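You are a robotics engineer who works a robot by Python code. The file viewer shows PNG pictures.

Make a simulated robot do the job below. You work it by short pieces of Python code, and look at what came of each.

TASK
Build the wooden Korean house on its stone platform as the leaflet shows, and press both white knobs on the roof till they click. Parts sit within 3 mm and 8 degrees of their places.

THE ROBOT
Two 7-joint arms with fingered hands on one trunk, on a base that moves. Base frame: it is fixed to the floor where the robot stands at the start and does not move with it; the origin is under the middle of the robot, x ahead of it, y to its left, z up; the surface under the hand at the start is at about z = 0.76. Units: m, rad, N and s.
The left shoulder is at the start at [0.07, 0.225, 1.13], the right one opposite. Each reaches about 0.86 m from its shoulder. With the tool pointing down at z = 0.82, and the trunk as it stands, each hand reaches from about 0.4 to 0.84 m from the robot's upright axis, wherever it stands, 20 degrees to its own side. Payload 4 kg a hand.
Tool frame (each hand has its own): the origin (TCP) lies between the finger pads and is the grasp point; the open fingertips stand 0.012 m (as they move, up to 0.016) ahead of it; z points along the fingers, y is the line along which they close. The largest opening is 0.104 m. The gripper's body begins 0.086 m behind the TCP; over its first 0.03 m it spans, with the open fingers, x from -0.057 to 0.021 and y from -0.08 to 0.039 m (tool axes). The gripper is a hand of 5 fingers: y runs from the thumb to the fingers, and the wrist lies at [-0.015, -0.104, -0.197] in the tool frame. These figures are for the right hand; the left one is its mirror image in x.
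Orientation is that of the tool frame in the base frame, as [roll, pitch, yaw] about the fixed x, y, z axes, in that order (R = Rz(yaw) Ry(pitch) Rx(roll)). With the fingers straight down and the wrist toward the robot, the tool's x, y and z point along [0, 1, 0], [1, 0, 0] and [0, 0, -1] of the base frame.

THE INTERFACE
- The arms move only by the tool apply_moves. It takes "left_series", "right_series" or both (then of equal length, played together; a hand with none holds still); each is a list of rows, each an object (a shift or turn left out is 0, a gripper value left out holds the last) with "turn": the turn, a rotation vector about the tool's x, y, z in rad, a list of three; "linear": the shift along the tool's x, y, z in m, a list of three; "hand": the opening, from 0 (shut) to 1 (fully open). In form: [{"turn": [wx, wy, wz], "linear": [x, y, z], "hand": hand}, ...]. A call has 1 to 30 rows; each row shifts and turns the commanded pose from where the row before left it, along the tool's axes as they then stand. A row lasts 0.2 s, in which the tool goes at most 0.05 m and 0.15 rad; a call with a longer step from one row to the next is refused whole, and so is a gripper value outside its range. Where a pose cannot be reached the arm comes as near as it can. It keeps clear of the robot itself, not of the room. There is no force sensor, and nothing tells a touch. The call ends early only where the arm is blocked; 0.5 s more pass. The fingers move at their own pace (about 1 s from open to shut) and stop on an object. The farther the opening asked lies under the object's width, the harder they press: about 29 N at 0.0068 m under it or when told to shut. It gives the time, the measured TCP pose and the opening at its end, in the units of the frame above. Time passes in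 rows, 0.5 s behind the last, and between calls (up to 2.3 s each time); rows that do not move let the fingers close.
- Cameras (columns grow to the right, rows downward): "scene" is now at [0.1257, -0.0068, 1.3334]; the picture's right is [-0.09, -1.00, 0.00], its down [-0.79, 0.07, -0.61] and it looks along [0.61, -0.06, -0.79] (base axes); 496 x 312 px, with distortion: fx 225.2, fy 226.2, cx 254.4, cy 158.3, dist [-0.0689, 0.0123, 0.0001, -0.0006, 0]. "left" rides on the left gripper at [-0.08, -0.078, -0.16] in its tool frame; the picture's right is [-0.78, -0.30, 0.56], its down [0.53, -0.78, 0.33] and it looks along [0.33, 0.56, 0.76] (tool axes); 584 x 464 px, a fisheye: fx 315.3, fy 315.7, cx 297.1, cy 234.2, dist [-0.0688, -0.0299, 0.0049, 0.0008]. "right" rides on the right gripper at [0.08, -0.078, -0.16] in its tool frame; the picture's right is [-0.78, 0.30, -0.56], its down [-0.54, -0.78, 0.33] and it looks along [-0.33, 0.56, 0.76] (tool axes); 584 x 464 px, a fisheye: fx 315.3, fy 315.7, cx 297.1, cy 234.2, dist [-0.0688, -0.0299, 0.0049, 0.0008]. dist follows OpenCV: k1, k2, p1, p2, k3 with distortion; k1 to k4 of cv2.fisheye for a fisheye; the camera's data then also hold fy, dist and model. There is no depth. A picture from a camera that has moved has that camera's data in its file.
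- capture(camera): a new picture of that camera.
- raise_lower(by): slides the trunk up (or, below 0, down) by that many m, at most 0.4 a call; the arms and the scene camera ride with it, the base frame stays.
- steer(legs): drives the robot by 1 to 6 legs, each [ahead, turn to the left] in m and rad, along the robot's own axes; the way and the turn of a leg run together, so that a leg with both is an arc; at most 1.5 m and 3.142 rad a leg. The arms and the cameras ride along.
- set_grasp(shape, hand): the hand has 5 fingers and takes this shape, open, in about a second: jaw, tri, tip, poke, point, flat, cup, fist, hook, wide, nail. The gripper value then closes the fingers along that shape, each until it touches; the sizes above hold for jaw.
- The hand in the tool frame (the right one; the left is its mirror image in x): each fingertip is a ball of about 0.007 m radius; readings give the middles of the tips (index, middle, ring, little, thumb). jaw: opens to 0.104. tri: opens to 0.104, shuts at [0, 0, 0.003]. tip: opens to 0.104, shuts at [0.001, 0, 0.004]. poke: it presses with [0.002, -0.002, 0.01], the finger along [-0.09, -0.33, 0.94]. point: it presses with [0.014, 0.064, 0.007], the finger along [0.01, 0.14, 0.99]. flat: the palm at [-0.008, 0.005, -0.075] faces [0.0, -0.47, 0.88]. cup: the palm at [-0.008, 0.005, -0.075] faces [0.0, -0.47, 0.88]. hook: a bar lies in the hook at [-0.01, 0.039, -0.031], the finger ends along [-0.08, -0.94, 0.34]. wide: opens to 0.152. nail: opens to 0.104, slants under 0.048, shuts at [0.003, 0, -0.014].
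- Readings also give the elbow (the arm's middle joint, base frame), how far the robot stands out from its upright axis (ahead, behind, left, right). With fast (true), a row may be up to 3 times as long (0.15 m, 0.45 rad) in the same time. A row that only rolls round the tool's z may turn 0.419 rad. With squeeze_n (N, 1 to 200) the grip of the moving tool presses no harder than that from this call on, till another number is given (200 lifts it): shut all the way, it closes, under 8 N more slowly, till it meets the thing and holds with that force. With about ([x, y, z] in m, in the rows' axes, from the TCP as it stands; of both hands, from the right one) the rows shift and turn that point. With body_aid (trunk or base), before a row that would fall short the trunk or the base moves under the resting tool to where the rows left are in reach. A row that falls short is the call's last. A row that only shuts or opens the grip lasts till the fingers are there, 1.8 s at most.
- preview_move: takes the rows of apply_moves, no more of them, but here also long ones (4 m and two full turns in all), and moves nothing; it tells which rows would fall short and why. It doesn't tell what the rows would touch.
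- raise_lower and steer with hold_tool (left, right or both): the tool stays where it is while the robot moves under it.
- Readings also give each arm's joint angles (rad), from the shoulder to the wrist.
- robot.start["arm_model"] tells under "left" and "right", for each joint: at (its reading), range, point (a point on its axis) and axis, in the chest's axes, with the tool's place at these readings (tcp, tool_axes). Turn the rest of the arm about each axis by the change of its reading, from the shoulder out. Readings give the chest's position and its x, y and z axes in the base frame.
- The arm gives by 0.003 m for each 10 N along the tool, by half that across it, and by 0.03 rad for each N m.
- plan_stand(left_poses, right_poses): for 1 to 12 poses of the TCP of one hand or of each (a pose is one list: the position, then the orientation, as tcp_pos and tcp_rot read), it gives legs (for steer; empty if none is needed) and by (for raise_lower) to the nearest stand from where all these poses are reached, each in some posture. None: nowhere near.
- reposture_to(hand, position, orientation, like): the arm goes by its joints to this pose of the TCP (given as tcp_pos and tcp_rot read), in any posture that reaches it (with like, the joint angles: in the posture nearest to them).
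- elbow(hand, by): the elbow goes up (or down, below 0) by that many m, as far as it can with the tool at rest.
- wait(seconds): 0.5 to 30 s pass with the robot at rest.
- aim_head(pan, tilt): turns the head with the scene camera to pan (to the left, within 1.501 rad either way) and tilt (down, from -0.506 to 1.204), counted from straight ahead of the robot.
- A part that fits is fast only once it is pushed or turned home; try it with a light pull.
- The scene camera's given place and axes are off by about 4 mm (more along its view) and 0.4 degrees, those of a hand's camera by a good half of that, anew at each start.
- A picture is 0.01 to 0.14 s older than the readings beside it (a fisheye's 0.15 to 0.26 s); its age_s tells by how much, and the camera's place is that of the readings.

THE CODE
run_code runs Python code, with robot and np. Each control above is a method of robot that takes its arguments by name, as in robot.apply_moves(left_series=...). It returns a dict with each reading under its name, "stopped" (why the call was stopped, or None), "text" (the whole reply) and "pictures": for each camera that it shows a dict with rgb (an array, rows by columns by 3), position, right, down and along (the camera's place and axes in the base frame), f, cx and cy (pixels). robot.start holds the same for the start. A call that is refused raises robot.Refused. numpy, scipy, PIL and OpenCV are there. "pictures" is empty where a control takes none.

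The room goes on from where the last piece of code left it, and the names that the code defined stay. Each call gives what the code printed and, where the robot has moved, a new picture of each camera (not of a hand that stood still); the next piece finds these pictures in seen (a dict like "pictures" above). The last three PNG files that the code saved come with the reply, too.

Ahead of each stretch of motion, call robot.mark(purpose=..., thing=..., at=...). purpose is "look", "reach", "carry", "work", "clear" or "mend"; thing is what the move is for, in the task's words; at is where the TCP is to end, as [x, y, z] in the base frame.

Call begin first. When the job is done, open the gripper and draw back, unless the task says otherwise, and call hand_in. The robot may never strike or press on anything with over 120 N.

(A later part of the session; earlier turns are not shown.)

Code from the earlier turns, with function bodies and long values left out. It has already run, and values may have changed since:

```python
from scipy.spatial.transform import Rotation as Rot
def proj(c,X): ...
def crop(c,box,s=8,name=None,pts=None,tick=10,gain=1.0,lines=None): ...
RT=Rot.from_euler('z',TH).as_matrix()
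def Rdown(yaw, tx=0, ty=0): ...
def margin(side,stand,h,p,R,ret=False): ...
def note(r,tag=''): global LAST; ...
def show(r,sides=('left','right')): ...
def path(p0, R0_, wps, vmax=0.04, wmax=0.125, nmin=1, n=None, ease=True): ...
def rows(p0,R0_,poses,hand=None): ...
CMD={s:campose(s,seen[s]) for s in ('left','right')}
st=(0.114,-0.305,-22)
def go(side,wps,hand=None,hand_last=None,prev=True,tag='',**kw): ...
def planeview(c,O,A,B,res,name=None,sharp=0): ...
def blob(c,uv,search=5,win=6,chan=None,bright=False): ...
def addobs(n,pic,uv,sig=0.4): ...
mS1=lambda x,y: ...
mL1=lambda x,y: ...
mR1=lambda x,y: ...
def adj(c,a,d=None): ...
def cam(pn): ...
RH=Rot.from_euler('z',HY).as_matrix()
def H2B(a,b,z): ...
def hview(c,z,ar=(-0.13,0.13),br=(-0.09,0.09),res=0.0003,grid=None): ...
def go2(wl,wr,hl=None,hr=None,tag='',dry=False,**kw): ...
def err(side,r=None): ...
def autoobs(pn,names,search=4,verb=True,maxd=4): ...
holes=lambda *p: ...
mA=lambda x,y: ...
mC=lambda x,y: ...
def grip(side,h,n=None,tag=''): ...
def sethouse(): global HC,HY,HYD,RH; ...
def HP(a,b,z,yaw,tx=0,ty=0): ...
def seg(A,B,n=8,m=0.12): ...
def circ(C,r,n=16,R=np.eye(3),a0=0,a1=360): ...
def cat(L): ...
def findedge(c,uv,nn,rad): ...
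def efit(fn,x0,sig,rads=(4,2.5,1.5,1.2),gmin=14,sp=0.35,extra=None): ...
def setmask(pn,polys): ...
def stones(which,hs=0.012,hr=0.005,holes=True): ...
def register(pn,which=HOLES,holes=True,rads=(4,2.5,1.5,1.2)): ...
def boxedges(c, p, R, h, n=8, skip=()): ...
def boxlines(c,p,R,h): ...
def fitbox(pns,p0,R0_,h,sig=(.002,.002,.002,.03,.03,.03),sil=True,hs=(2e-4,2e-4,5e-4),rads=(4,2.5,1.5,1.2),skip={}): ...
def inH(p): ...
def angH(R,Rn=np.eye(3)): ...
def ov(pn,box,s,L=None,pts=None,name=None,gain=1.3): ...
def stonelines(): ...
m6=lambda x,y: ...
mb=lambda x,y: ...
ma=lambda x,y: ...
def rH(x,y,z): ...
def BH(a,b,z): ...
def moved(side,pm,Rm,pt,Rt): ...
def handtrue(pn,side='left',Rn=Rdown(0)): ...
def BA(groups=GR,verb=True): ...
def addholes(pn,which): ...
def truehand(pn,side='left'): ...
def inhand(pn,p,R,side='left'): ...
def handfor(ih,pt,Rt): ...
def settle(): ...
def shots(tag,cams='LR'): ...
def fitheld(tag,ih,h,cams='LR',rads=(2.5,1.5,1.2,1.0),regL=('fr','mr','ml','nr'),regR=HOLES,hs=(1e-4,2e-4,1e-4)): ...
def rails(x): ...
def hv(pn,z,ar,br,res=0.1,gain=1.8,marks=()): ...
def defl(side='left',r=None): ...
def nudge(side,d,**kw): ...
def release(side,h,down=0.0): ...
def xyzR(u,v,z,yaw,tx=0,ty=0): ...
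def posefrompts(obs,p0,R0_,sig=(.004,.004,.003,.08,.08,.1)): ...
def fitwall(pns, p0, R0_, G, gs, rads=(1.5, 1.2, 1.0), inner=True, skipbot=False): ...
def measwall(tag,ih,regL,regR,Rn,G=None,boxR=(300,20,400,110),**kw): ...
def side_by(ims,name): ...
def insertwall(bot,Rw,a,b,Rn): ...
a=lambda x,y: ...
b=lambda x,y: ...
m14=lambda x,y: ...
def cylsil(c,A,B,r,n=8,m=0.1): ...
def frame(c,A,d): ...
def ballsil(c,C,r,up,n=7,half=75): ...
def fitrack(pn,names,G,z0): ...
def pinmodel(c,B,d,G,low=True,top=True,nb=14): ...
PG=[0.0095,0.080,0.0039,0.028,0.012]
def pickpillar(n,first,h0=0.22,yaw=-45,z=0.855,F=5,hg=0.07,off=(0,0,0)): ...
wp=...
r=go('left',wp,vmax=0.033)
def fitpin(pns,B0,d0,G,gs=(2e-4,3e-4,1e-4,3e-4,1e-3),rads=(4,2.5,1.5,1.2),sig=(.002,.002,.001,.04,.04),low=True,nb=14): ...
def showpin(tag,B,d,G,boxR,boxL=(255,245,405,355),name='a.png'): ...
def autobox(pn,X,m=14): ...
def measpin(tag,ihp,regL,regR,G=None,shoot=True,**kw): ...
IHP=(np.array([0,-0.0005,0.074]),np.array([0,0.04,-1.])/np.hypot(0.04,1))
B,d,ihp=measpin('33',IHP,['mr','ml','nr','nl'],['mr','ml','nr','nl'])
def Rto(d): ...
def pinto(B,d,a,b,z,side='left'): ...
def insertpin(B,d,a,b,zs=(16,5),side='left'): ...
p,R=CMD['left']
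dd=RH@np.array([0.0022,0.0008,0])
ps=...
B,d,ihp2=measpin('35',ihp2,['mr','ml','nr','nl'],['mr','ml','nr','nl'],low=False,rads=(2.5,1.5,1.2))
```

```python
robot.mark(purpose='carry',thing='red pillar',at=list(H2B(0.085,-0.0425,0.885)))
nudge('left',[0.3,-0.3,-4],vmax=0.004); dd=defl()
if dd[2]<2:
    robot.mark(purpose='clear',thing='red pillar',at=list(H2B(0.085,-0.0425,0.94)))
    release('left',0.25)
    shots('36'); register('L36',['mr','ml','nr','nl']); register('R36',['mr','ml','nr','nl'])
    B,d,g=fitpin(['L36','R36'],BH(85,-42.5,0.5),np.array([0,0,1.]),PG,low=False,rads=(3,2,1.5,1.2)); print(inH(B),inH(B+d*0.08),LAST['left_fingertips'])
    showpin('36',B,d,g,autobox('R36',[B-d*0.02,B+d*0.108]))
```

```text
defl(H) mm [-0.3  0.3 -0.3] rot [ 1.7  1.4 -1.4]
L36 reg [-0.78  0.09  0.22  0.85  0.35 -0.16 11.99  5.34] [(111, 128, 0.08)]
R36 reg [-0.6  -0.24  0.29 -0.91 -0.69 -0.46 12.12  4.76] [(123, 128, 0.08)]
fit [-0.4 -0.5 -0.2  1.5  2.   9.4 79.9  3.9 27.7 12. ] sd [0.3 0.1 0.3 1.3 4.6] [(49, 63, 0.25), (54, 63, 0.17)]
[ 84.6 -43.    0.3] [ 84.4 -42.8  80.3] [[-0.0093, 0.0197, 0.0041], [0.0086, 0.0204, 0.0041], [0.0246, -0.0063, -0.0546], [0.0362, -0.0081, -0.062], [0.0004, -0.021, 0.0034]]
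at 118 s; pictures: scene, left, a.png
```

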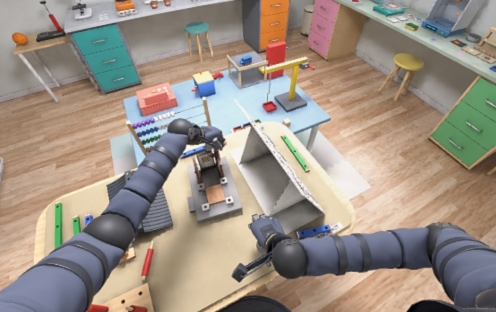

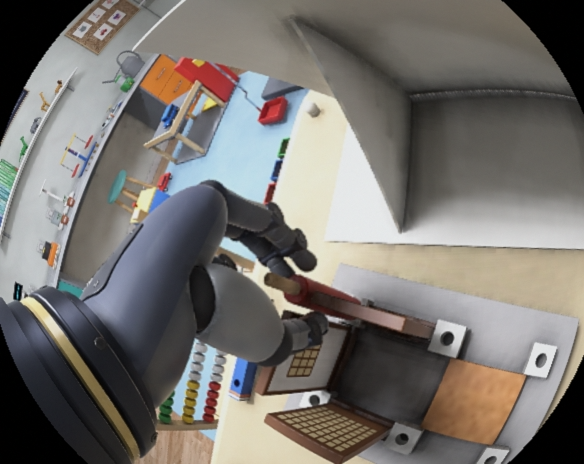

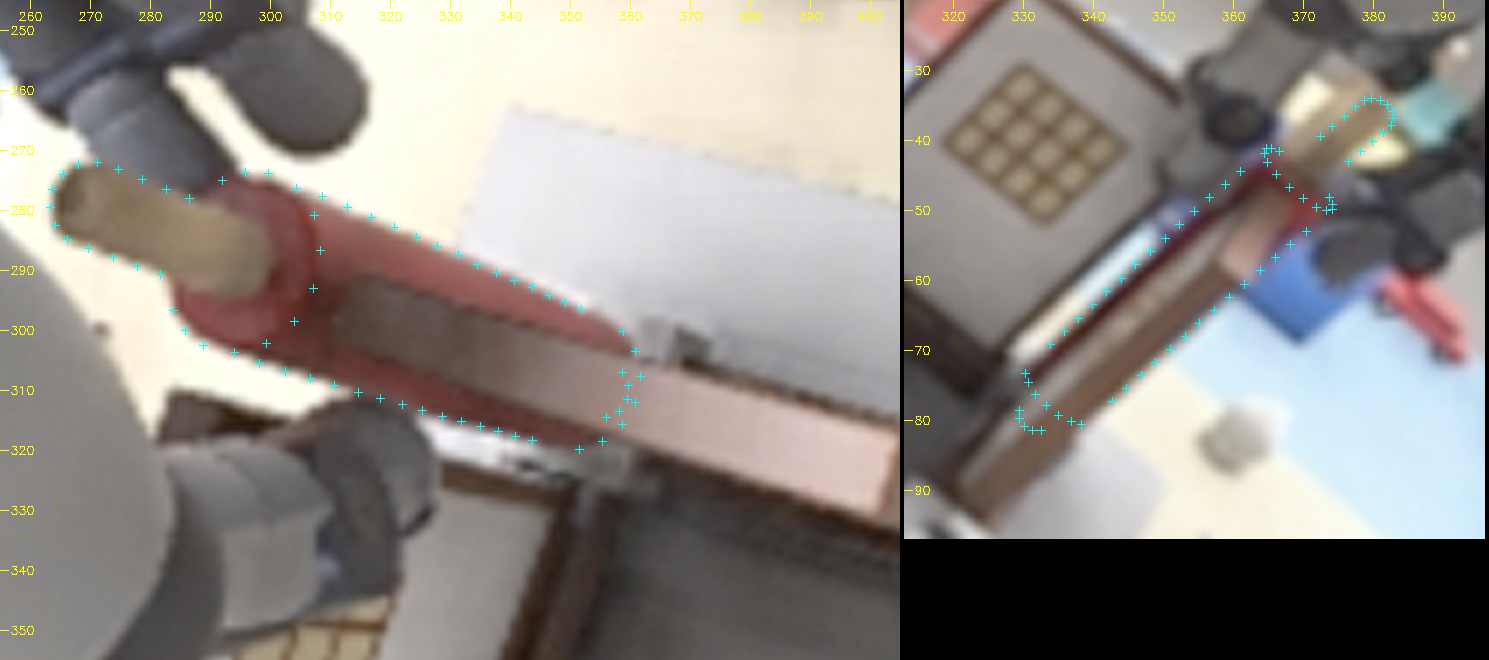

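```python
def liftcheck():
    r=nudge('left',[0,0,24],vmax=0.013); print('lifted',r['left_opening'],r['left_fingertips'][:2],r['left_fingertips'][4]); return 0.0095<r['left_opening']<0.018
p,R=CMD['left']
r=pickpillar('p_fl',[(p+[0,0,0.06],R),xyzR(0.62,-0.25,0.97,-50)],h0=0.25,off=(-0.0005,-0.0003,0))
robot.mark(purpose='carry',thing='red pillar',at=list(H2B(0,-0.0425,0.885)))
if r and liftcheck():
    wp=[xyzR(0.50,-0.07,0.945,-50),xyzR(0.59,-0.30,0.95,-85),HP(-0.04,-0.03,0.925,-100),HP(-0.003,-0.0425,0.912,-100),HP(-0.003,-0.0425,0.901,-100)]
    r=go('left',wp,vmax=0.033)
    B,d,ihp=measpin('37',IHP,['ml','nr','nl'],['mr','ml','nr','nl'])
```

```text
defl(H) mm [ 1.9  2.8 -0.3] rot [ 2.8 -1.3 -0.9]
open 0.0146 [[-0.0088, 0.0157, 0.0048], [0.0086, 0.0131, 0.002], [0.0252, -0.0071, -0.0599], [0.036, -0.0072, -0.0658], [0.0, -0.0134, 0.0024]]
lifted 0.0145 [[-0.0097, 0.0139, 0.004], [0.0089, 0.0127, 0.0037]] [-0.0006, -0.0139, 0.0019]
defl(H) mm [-0.4 -1.4 -0. ] rot [-4.1 -2.3  1.5]
open 0.0133
L37 reg [-0.24  0.04  0.29  0.62 -0.25 -1.04 12.04  5.24] [(96, 96, 0.07)]
R37 reg [-0.27 -0.74  0.4  -0.78 -0.27  1.31 12.03  4.76] [(114, 128, 0.08)]
fit [-0.6 -1.1  2.  31.4 14.8  9.3 79.9  3.9 27.9 12.1] sd [0.1 0.1 0.2 1.5 2.5] [(53, 63, 0.34), (60, 68, 0.17)]
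pred B [ -3.3 -43.4  18.2] B [ -4.9 -45.5  20.2] tipball [ -4.9 -45.5  12.2] top [ -4.2 -46.  100.2] tilt [ 0.5 -0.4]
at 130 s; pictures: scene, left, a.png
```

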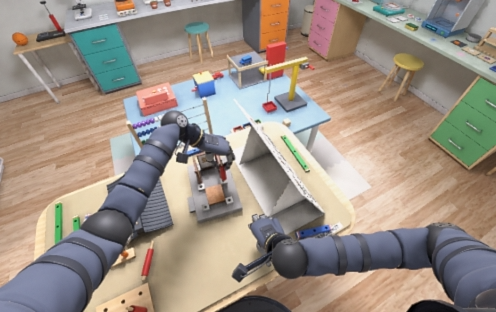

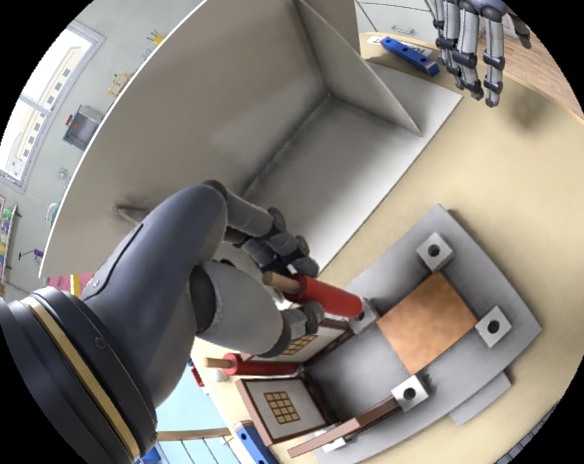

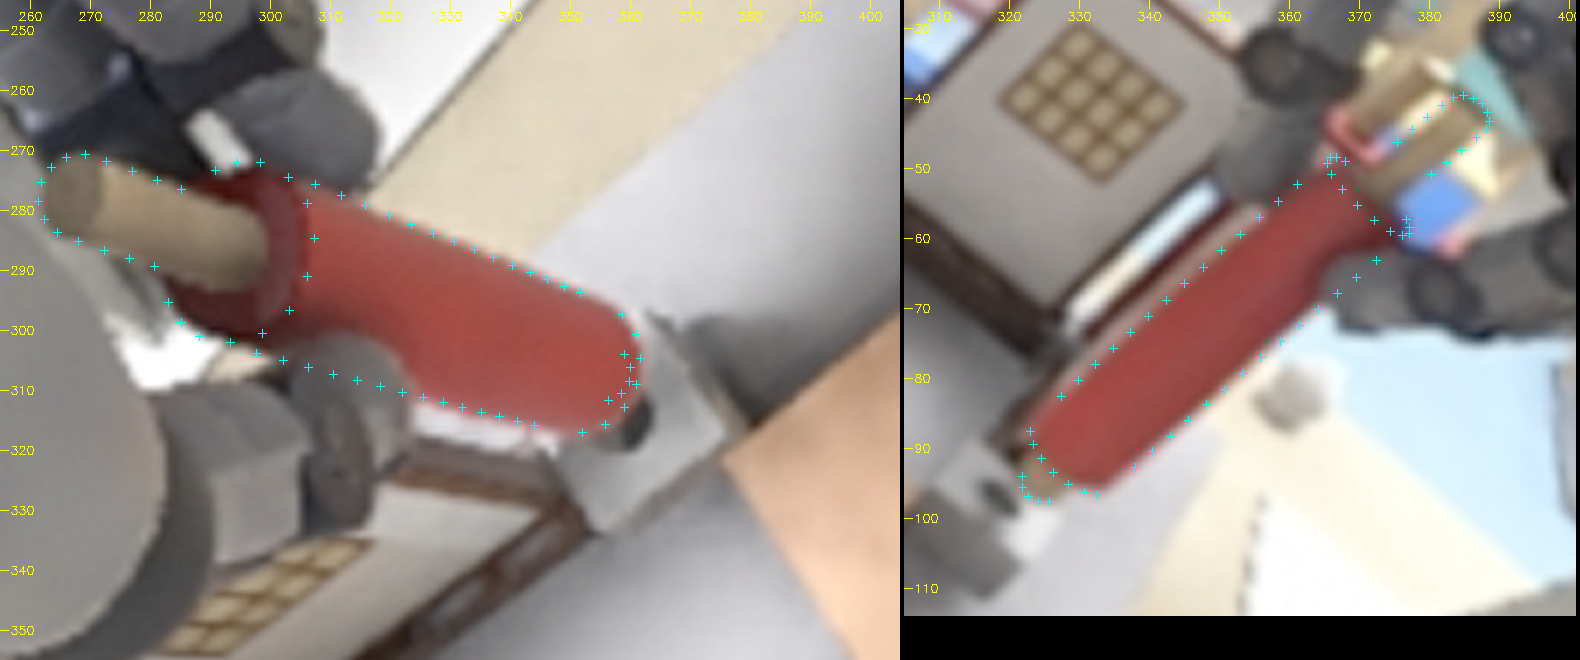

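```python
def seatpin(t,B,d,ihp,a,b,regL,regR,zend=1.5,**kw):
    go('left',[pinto(B,d,a,b,16.5),pinto(B,d,a,b,13.5)],vmax=0.005,wmax=0.04,prev=False)
    B,d,ihp=measpin(t,ihp,regL,regR,rads=(2.5,1.5,1.2),**kw)
    e=np.array([a,b])-inH(B-d*0.01)[:2]; z=inH(B)[2]
    if np.abs(e).max()>2.5: print('too far off'); return B,d,ihp,False
    p,R=CMD['left']; dd=RH@np.r_[e*0.9,0]*1e-3
    ps=[(p+dd-[0,0,0.0003],R)]+[(p+dd-[0,0,k*(z-5.5)*1e-3],R) for k in (0.2,0.45,0.75,1)]
    note(robot.apply_moves(left_series=rows(p,R,ps))); CMD['left']=ps[-1]; df=defl()
    if df[2]>1.8: return B,d,ihp,False
    nudge('left',[0,0,zend-5.5],vmax=0.004); df=defl()
    return B,d,ihp,df[2]<2.2
B,d,ihp,ok=seatpin('38',B,d,ihp,0,-42.5,['ml','nr','nl'],['mr','ml','nr','nl']); print(ok)
B,d,ihp=measpin('39',ihp,['ml','nr','nl'],['ml','nr','nl'],low=False,rads=(2.5,1.5,1.2))
```

```text
defl(H) mm [ 0.7  1.2 -0.3] rot [ 1.7 -2.1 -1.5]
open 0.0133
L38 reg [ 0.97  0.26 -0.49  0.52 -0.75 -0.88 12.04  5.29] [(96, 96, 0.08)]
R38 reg [-0.62 -0.41  0.11 -1.08 -1.3   0.13 12.13  4.84] [(115, 128, 0.1)]
fit [-0.2  0.7  0.6 -5.7  7.3  9.9 80.   4.  28.1 13.2] sd [0.1 0.1 0.3 1.3 3.3] [(43, 63, 0.18), (51, 68, 0.26)]
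pred B [ -0.  -40.3  13.4] B [  0.3 -39.7  14. ] tipball [  0.4 -39.7   6. ] top [ -0.2 -39.7  94. ] tilt [-0.4 -0. ]
too far off
False
defl(H) mm [ 0.3  1.3 -0.9] rot [ 1.7 -2.1 -1.5]
open 0.0133
L39 reg [ 0.89  0.27 -0.61  0.55 -0.54 -1.05 12.02  5.29] [(96, 96, 0.09)]
R39 reg [-0.46 -0.54  0.47 -0.54 -0.12  0.29 12.08  4.77] [(87, 96, 0.09)]
fit [ 0.  -0.   0.3  0.6 11.2  9.8 80.   4.  28.3 12. ] sd [0.1 0.1 0.3 1.4 3.1] [(44, 63, 0.28), (51, 63, 0.24)]
pred B [  0.2 -39.5  13.8] B [  0.4 -39.9  14.2] tipball [  0.5 -40.    6.2] top [ -0.6 -39.2  94.2] tilt [-0.7  0.5]
at 132 s; pictures: scene, left, a.png
```

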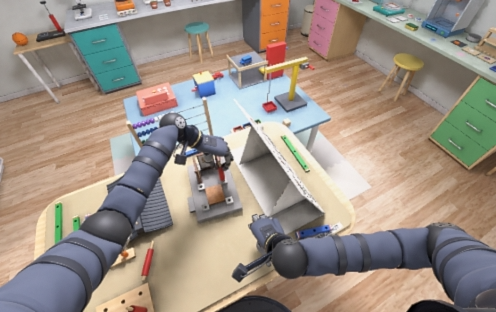

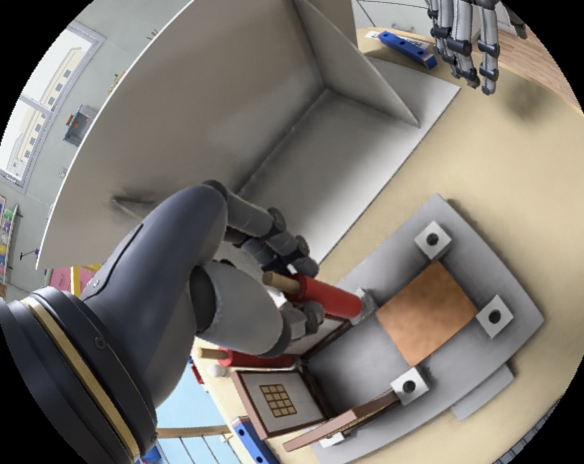

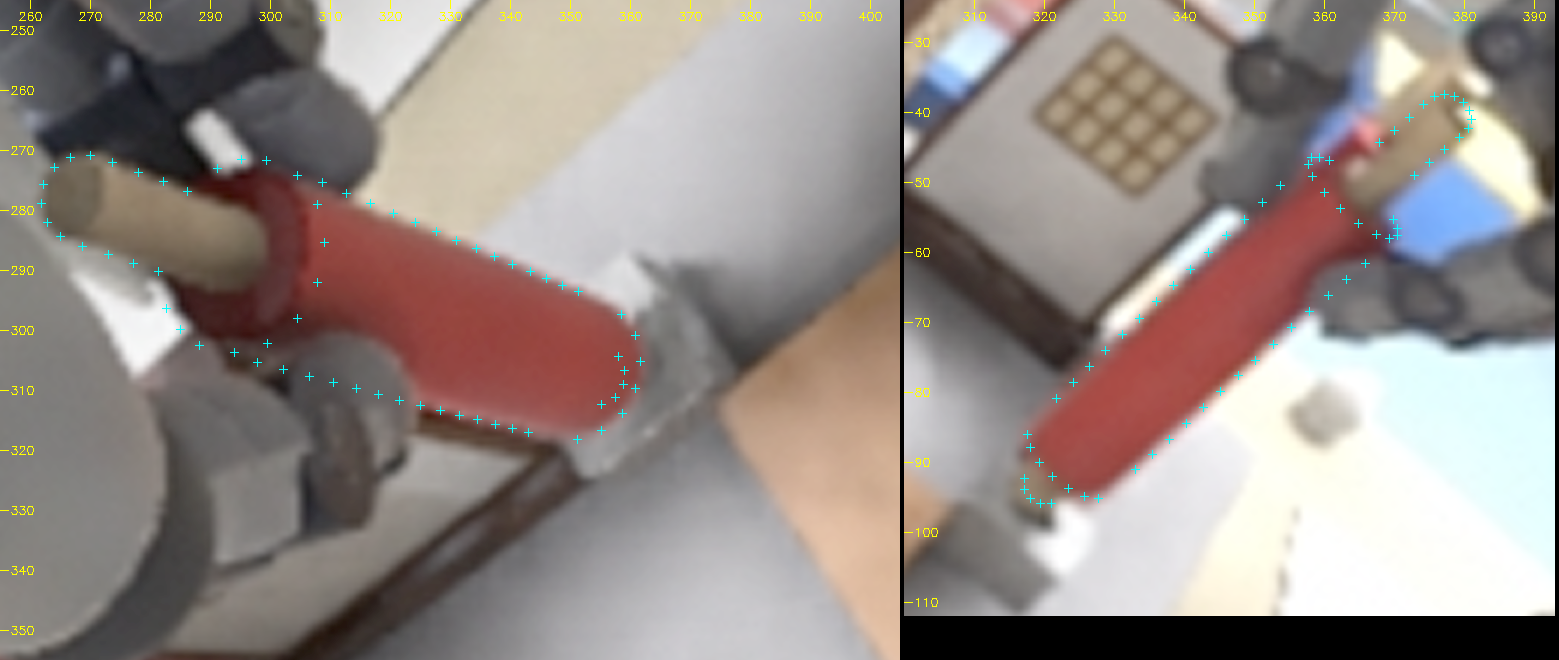

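```python
def sink(B,d,a,b,gain=0.7,z1=5.5,zend=1.5,side='left',thr=1.8):
    e=np.array([a,b])-inH(B-d*0.01)[:2]; z=inH(B)[2]
    p,R=CMD[side]; dd=RH@np.r_[e*gain,0]*1e-3
    ps=[(p+dd-[0,0,0.0003],R)]+[(p+dd-[0,0,k*(z-z1)*1e-3],R) for k in (0.2,0.45,0.75,1)]
    note(robot.apply_moves(**{side+'_series':rows(p,R,ps)})); CMD[side]=ps[-1]; df=defl(side)
    if df[2]>thr: return False
    if zend<z1: nudge(side,[0,0,zend-z1],vmax=0.004); df=defl(side)
    return df[2]<2.2
ok=sink(B,d,0,-42.5); print(ok)
B,d,ihp=measpin('40',ihp,['ml','nr','nl'],['ml','nr','nl'],low=False,rads=(2.5,1.5,1.2)); handtrue('L40',Rn=Rdown(-100))
```

```text
defl(H) mm [-0.   0.2 -1.8] rot [ 1.7 -2.1 -1.5]
defl(H) mm [ 0.4 -0.2 -1.1] rot [ 1.7 -2.1  0.5]
True
defl(H) mm [-0.1 -0.3 -1.3] rot [ 1.7 -2.1 -1.5]
open 0.0132
L40 reg [-0.67  0.43 -0.61  0.61  0.12  1.04 12.01  5.28] [(96, 96, 0.06)]
R40 reg [-0.65 -0.63  0.53 -0.18 -0.14  0.37 12.1   4.75] [(89, 96, 0.07)]
fit [  0.1  -0.4  -0.2   2.9 -17.7   9.3  79.6   3.9  27.8  12. ] sd [0.1 0.1 0.2 1.4 2.4] [(51, 63, 0.28), (58, 63, 0.23)]
pred B [ -0.3 -42.7   0.8] B [ -0.8 -42.6   0.6] tipball [ -0.8 -42.6  -7.4] top [ -0.8 -43.   80.6] tilt [-0.  -0.3]
L40 place [  0.4 -41.7  72.5] [-0.34 -0.53 -0.05] true [ -0.1 -40.9  71.9] [-0.31 -0.53  0.01] cmd [  0.9 -40.8  73.3] [-0.35 -0.47  0.  ]
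at 134 s; pictures: scene, left, a.png
```

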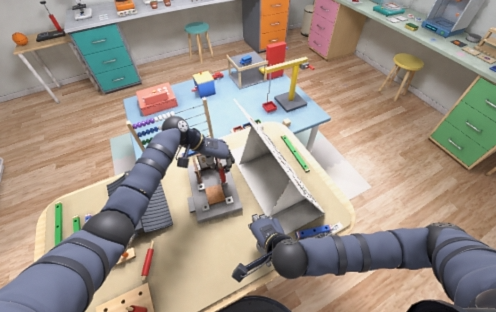

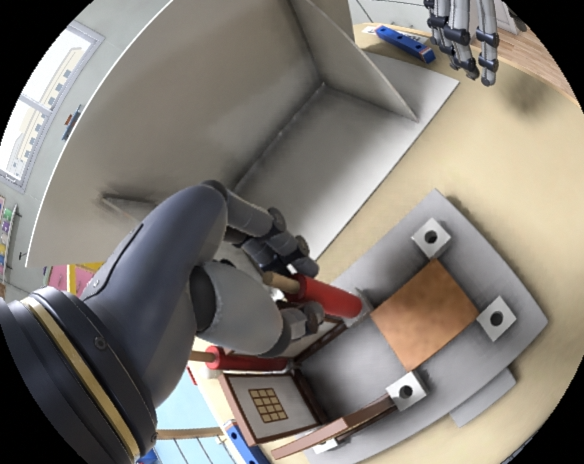

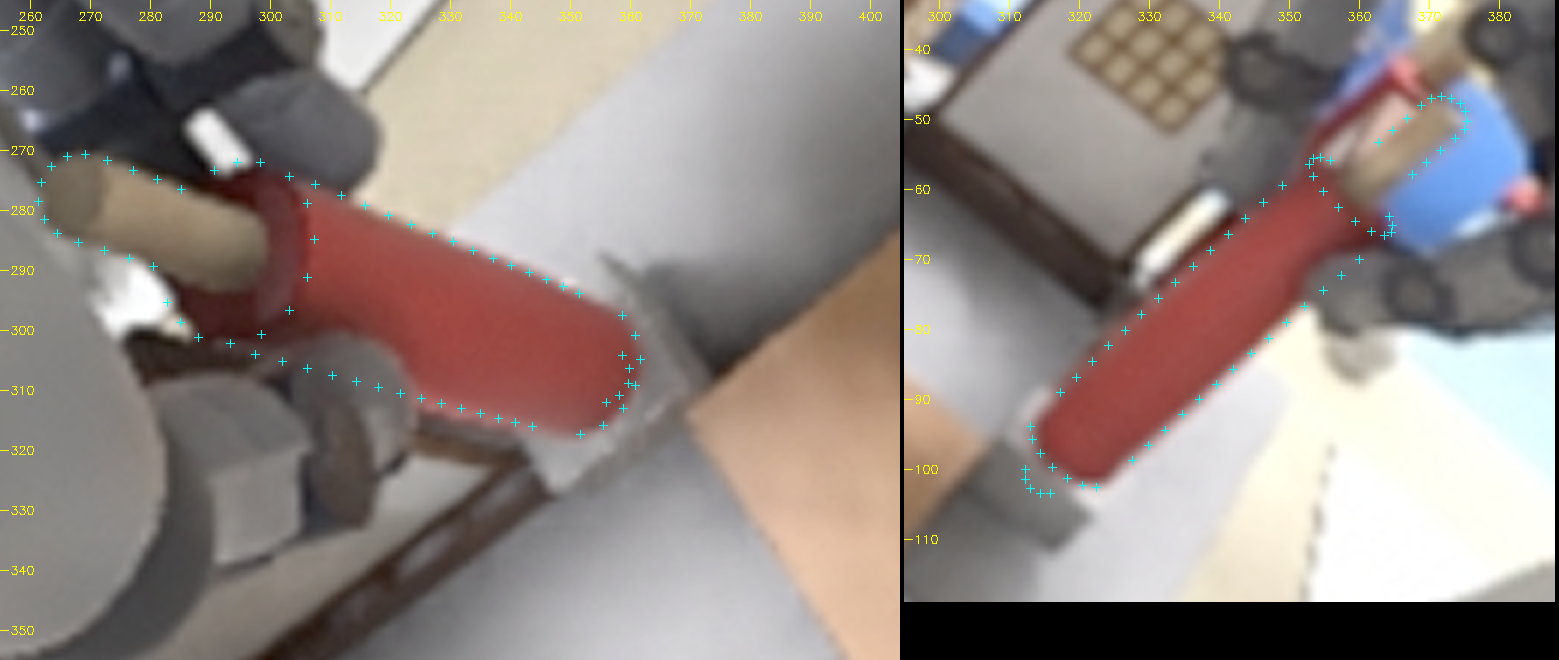

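```python
def hoff(pn,side='left'): return RH.T@(truehand(pn,side)[0]-CMD[side][0])*1e3
robot.mark(purpose='clear',thing='red pillar',at=list(H2B(0,-0.0425,0.94)))
release('left',0.25); IHP=ihp
p,R=CMD['left']
r=pickpillar('p_nr',[(p+[0,0,0.06],R),xyzR(0.56,-0.28,0.965,-75)],h0=0.25,off=(-0.0005,-0.0012,0))
robot.mark(purpose='carry',thing='red pillar',at=list(H2B(-0.085,-0.0425,0.885)))
if r and liftcheck():
    wp=[xyzR(0.44,-0.15,0.925,-52),xyzR(0.54,-0.33,0.935,-85),HP(-0.085,-0.0405,0.915,-100),HP(-0.0845,-0.0405,0.898,-100)]
    r=go('left',wp,vmax=0.033)
    B,d,ihp=measpin('41',IHP,['ml','nl'],['ml','nl','nr']); print(hoff('L41'))
```

```text
left hand would fall short: row 13, 14 (row 13: joint 4 at its end (1 is at the shoulder); short by 0.036 m and 0.07 rad; another posture of the arm reaches the last pose; with body_aid the robot looks for a place from which the rows are in reach)
left fingertips at the last pose, as now bent (base frame): [[0.429, 0.026, 0.85], [0.437, 0.042, 0.85], [0.42, 0.067, 0.911], [0.423, 0.078, 0.916], [0.396, 0.051, 0.851]]
at 136 s; pictures: scene, left
```

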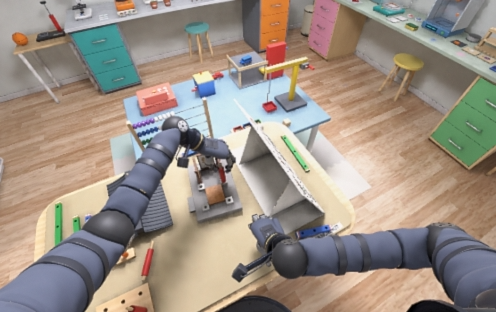

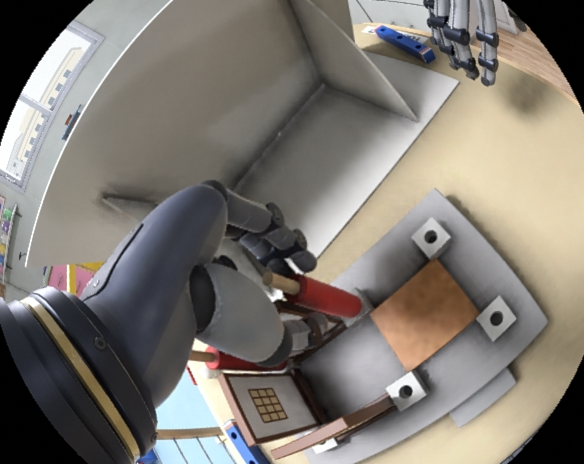

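```python
p,R=CMD['left']
r=pickpillar('p_nr',[(p+[0,0,0.06],R),xyzR(0.56,-0.28,0.965,-115)],h0=0.25,yaw=-125,off=(0,-0.001,0))
robot.mark(purpose='carry',thing='red pillar',at=list(H2B(-0.085,-0.0425,0.885)))
if r and liftcheck():
    wp=[xyzR(0.44,-0.15,0.925,-123),xyzR(0.54,-0.33,0.935,-113),HP(-0.085,-0.0405,0.915,-100),HP(-0.0845,-0.0405,0.898,-100)]
    r=go('left',wp,vmax=0.033)
    B,d,ihp=measpin('41',IHP,['ml','nl'],['ml','nl','nr']); print(hoff('L41'))
```

```text
defl(H) mm [-0.2  1.5 -2.2] rot [-1.2 -3.8 -4.7]
open 0.0132 [[-0.0086, 0.0139, 0.0038], [0.0085, 0.0133, 0.0035], [0.0244, -0.0073, -0.0594], [0.0366, -0.007, -0.0654], [0.0009, -0.0141, 0.0028]]
lifted 0.0131 [[-0.0086, 0.0139, 0.0038], [0.0085, 0.0133, 0.0035]] [0.0009, -0.0141, 0.0028]
defl(H) mm [ 0.5  1.6 -0.3] rot [ 1.9 -4.4 -3.5]
open 0.0123
L41 reg [-0.14 -0.57  0.56 -0.16 -0.06  0.31 12.02  5.24] [(64, 64, 0.07)]
R41 reg [-0.31 -0.5   0.28 -0.73 -0.26 -0.06 12.    4.78] [(89, 96, 0.09)]
fit [ 0.2  0.8  0.9 -7.   2.6  9.5 79.7  4.  27.7 12.3] sd [0.1 0.1 0.2 1.4 2.5] [(51, 63, 0.36), (57, 68, 0.32)]
pred B [-85.6 -40.9  17.9] B [-85.  -40.   18.8] tipball [-85.  -39.9  10.8] top [-84.9 -41.1  98.8] tilt [ 0.  -0.8]
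[ 0.25336272  0.87533925 -0.44906712]
at 146 s; pictures: scene, left, a.png
```

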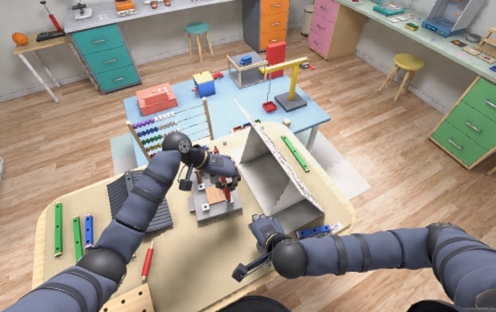

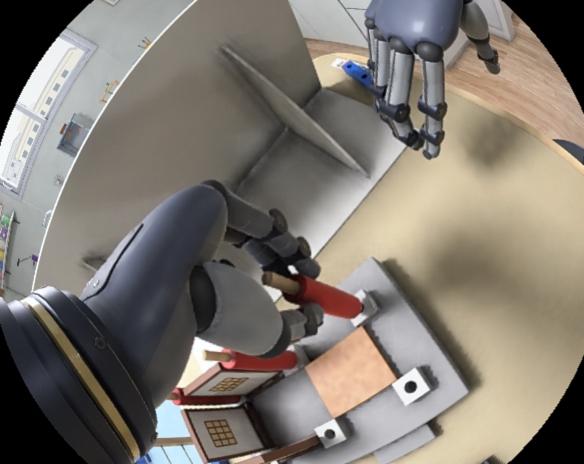

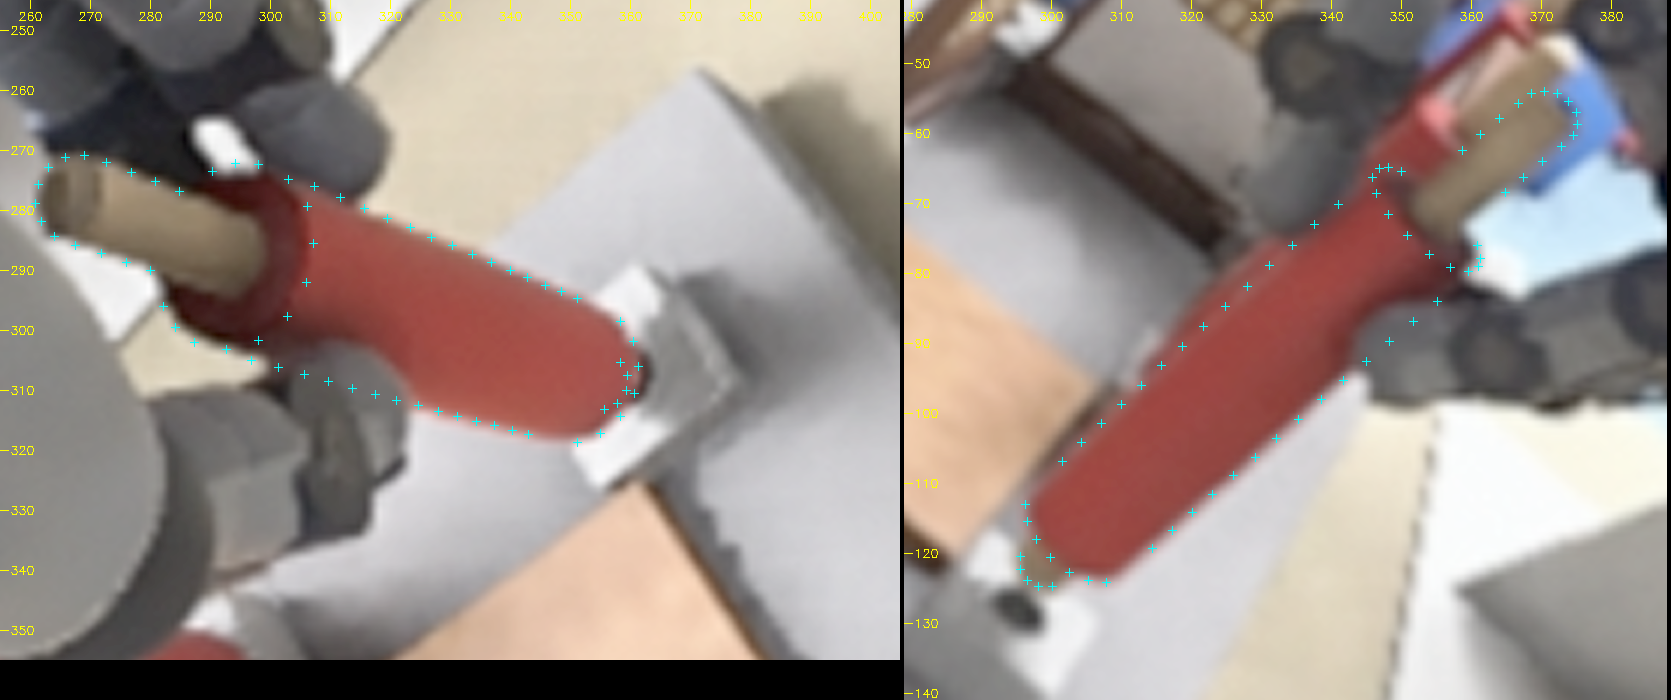

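```python
ok=sink(B,d,-84.7,-42.5,gain=0.8,zend=2); print(ok)
B,d,ihp=measpin('42',ihp,['ml','nl'],['ml','nl'],low=False,rads=(2.5,1.5,1.2)); print(hoff('L42'))
```

```text
defl(H) mm [-0.5  0.4 -0.8] rot [ 1.9 -4.4 -3.5]
defl(H) mm [-0.1  0.9 -1.3] rot [ 3.8 -4.7 -3.5]
True
defl(H) mm [-0.4  0.2 -0.7] rot [ 3.8 -4.7 -3.5]
open 0.0123
L42 reg [-0.04  0.36 -0.21  0.12  0.2   0.81 11.99  5.25] [(64, 64, 0.07)]
R42 reg [-0.39 -0.49  0.16  0.08 -0.39  0.31 12.11  4.7 ] [(63, 64, 0.09)]
fit [ 0.2 -0.   0.2 -5.6  8.1  9.4 79.8  3.9 27.8 12. ] sd [0.1 0.1 0.2 1.3 2.2] [(51, 63, 0.23), (57, 63, 0.2)]
pred B [-86.  -42.2   2.1] B [-85.5 -42.4   2.3] tipball [-85.4 -42.4  -5.7] top [-86.3 -43.2  82.3] tilt [-0.6 -0.6]
[-1.09510173  0.72020864 -0.35620644]
at 148 s; pictures: scene, left, a.png
```

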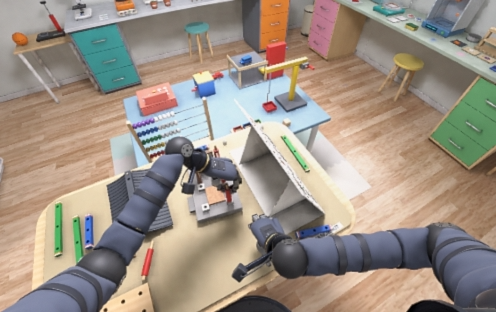

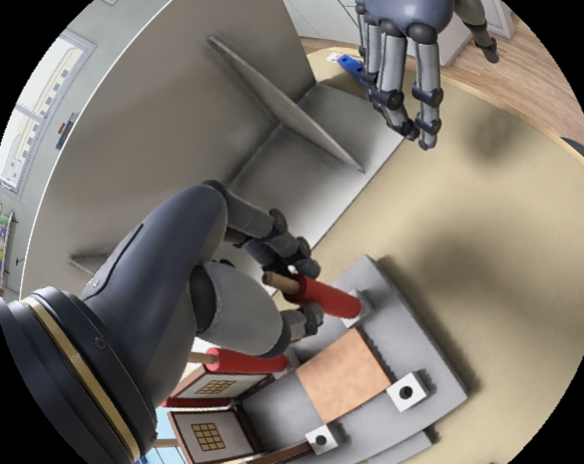

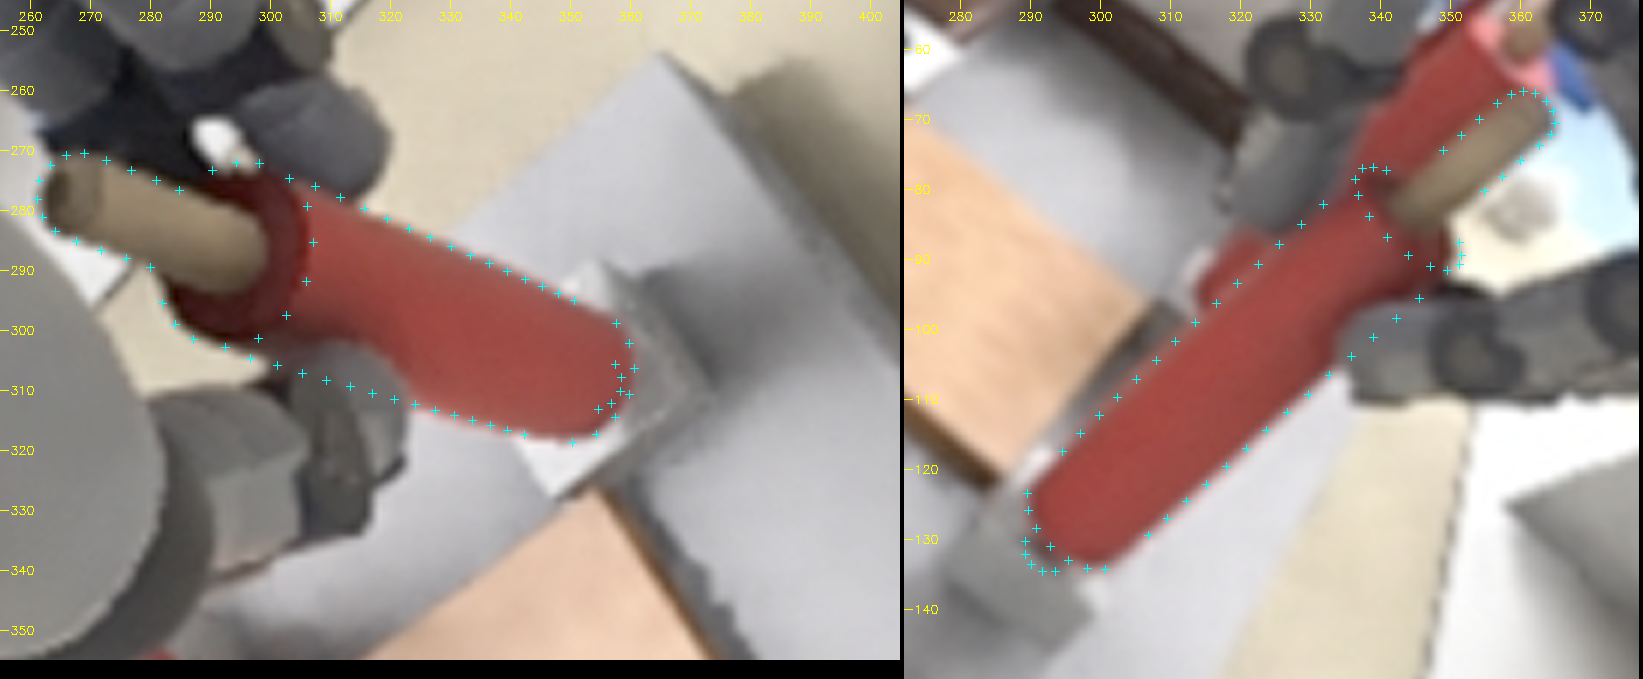

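```python
robot.mark(purpose='clear',thing='red pillar',at=list(H2B(-0.085,-0.0425,0.94)))
release('left',0.25,0.001); IHP=ihp
p,R=CMD['left']
print(margin('left',st,1.32,RT.T@H2B(0.088,0.046,0.9),RT.T@RH@Rdown(42),True))
r=pickpillar('p_nl',[(p+[0,0,0.06],R),xyzR(0.54,-0.22,0.965,-75)],h0=0.25,yaw=-42,off=(-0.0008,-0.0015,0))
robot.mark(purpose='carry',thing='red pillar',at=list(H2B(0.085,0.0425,0.888)))
if r and liftcheck():
    wp=[xyzR(0.46,-0.02,0.95,-35),xyzR(0.68,-0.22,0.99,5),HP(0.088,0.062,0.99,40),HP(0.0875,0.0465,0.955,45),HP(0.0875,0.0455,0.899,45)]
    r=go('left',wp,vmax=0.033)
    if r: 
        show(r,['left']); B,d,ihp=measpin('43',IHP,['ml','nl'],['ml','nl']); print(hoff('L43'))
```

```text
(np.float64(0.6415470690203491), array([ 1.32670926,  0.24011707, -1.9097532 ,  1.03673534,  0.91377889,
       -1.3380514 ,  2.0301455 ]), array([ 0.57641979, -0.18432894,  1.23509336]), array([ 0.68953276, -0.43874803,  1.09727959]))
defl(H) mm [-1.   0.2 -1.1] rot [-2.3 -1.6 -0.3]
open 0.0142 [[-0.0089, 0.0129, 0.0046], [0.009, 0.0142, 0.0038], [0.0252, -0.0074, -0.0603], [0.0358, -0.0068, -0.0674], [-0.0014, -0.013, 0.0016]]
lifted 0.0145 [[-0.0088, 0.0118, 0.0044], [0.009, 0.0142, 0.0038]] [0.0, -0.013, 0.0022]
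left [0.8737, -0.0916, 0.8981] T [ 0.7856 -0.3931  0.8981] [3.141, -0.002, 2.557] 0.0136 q [0.723, -0.016, -0.494, 1.005, -0.328, -1.566, 1.403] elb [ 0.473 -0.223  1.086]
t 160.9 [0.2128, -0.2423, -0.026] [0.2149, -0.2458, 1.3207]
defl(H) mm [ 0.4  1.1 -0.8] rot [ 1.8  1.  -4.2]
open 0.0118
L43 reg [-0.13 -0.49  0.14 -0.24  0.41 -0.32 12.01  5.27] [(35, 64, 0.07)]
R43 reg [-0.45 -0.53  0.17  0.02 -0.32 -0.44 12.09  4.87] [(64, 64, 0.07)]
fit [-2.3  1.1 -0.9 -9.6 -1.4  9.6 80.   3.9 27.9 11.4] sd [0.1 0.1 0.3 1.4 4.2] [(45, 63, 0.23), (31, 68, 0.15)]
pred B [88.8 45.8 19.3] B [86.4 47.3 18.4] tipball [86.2 47.3 10.4] top [88.1 47.5 98.3] tilt [1.2 0.2]
[ 0.71350822 -0.17796556 -1.18295608]
at 161 s; pictures: scene, left, a.png
```

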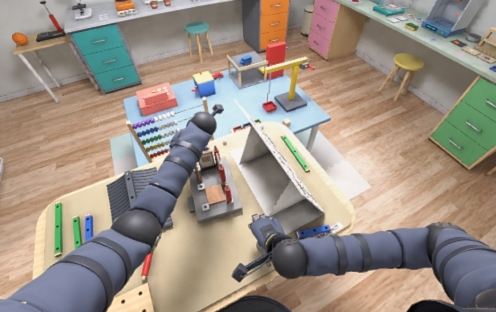

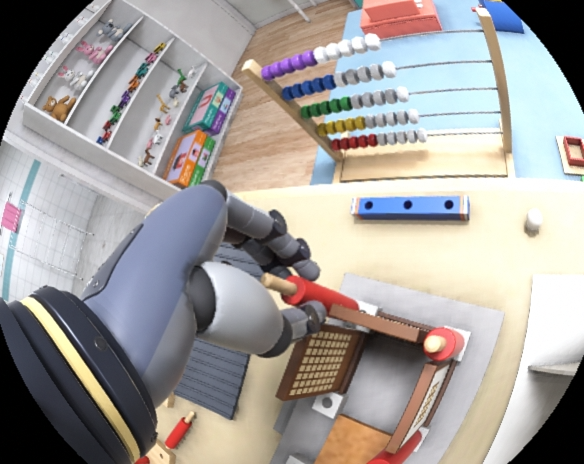

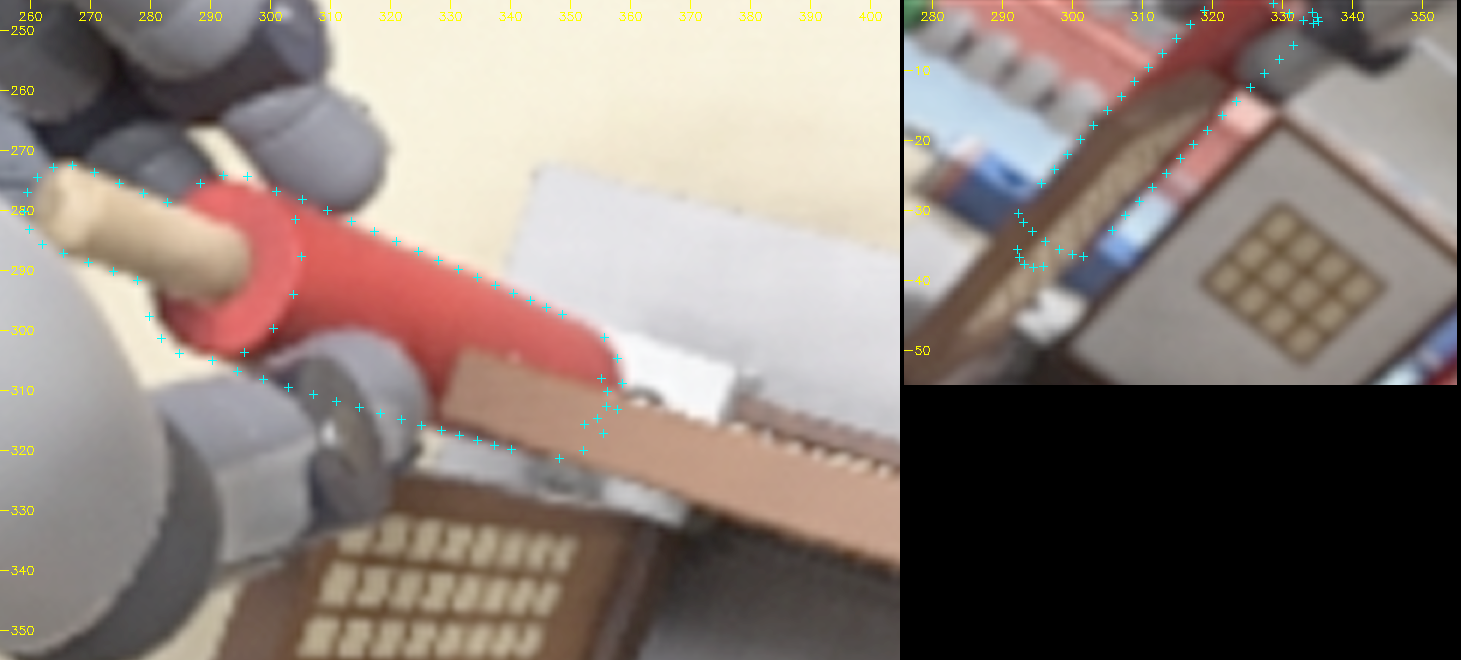

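```python
go('left',[pinto(B,d,85.2,43.0,16),pinto(B,d,85.2,43.0,13.8)],vmax=0.005,wmax=0.04,prev=False)
B,d,ihp=measpin('44',ihp,['ml'],['ml','nl'],low=False,rads=(2.5,1.5,1.2)); print(hoff('L44'))
ov('L44',(290,270,480,440),6,stonelines(),pts=[BH(85,-42.5,104),BH(85,-42.5,80)],name='b.png')
```

```text
defl(H) mm [ 0.4  0.6 -1.2] rot [ 3.4  5.5 -4.1]
open 0.0131
L44 reg [ 0.34  0.34 -0.05  0.05 -0.1  -0.26 11.97  5.26] [(31, 32, 0.07)]
R44 reg [-0.47 -0.56  0.27  0.11 -0.39 -0.24 12.02  4.82] [(64, 64, 0.07)]
fit [ -0.8   1.   -0.2 -19.7  18.9   9.4  79.9   3.9  28.   12. ] sd [0.1 0.1 0.3 1.5 4. ] [(46, 63, 0.24), (24, 63, 0.13)]
pred B [85.  42.4 13.3] B [83.7 44.3 13.1] tipball [83.5 44.5  5.1] top [85.4 42.8 93.1] tilt [ 1.2 -1.1]
[ 0.67468392 -0.79958481 -1.67824882]
at 163 s; pictures: scene, left, a.png, b.png
```

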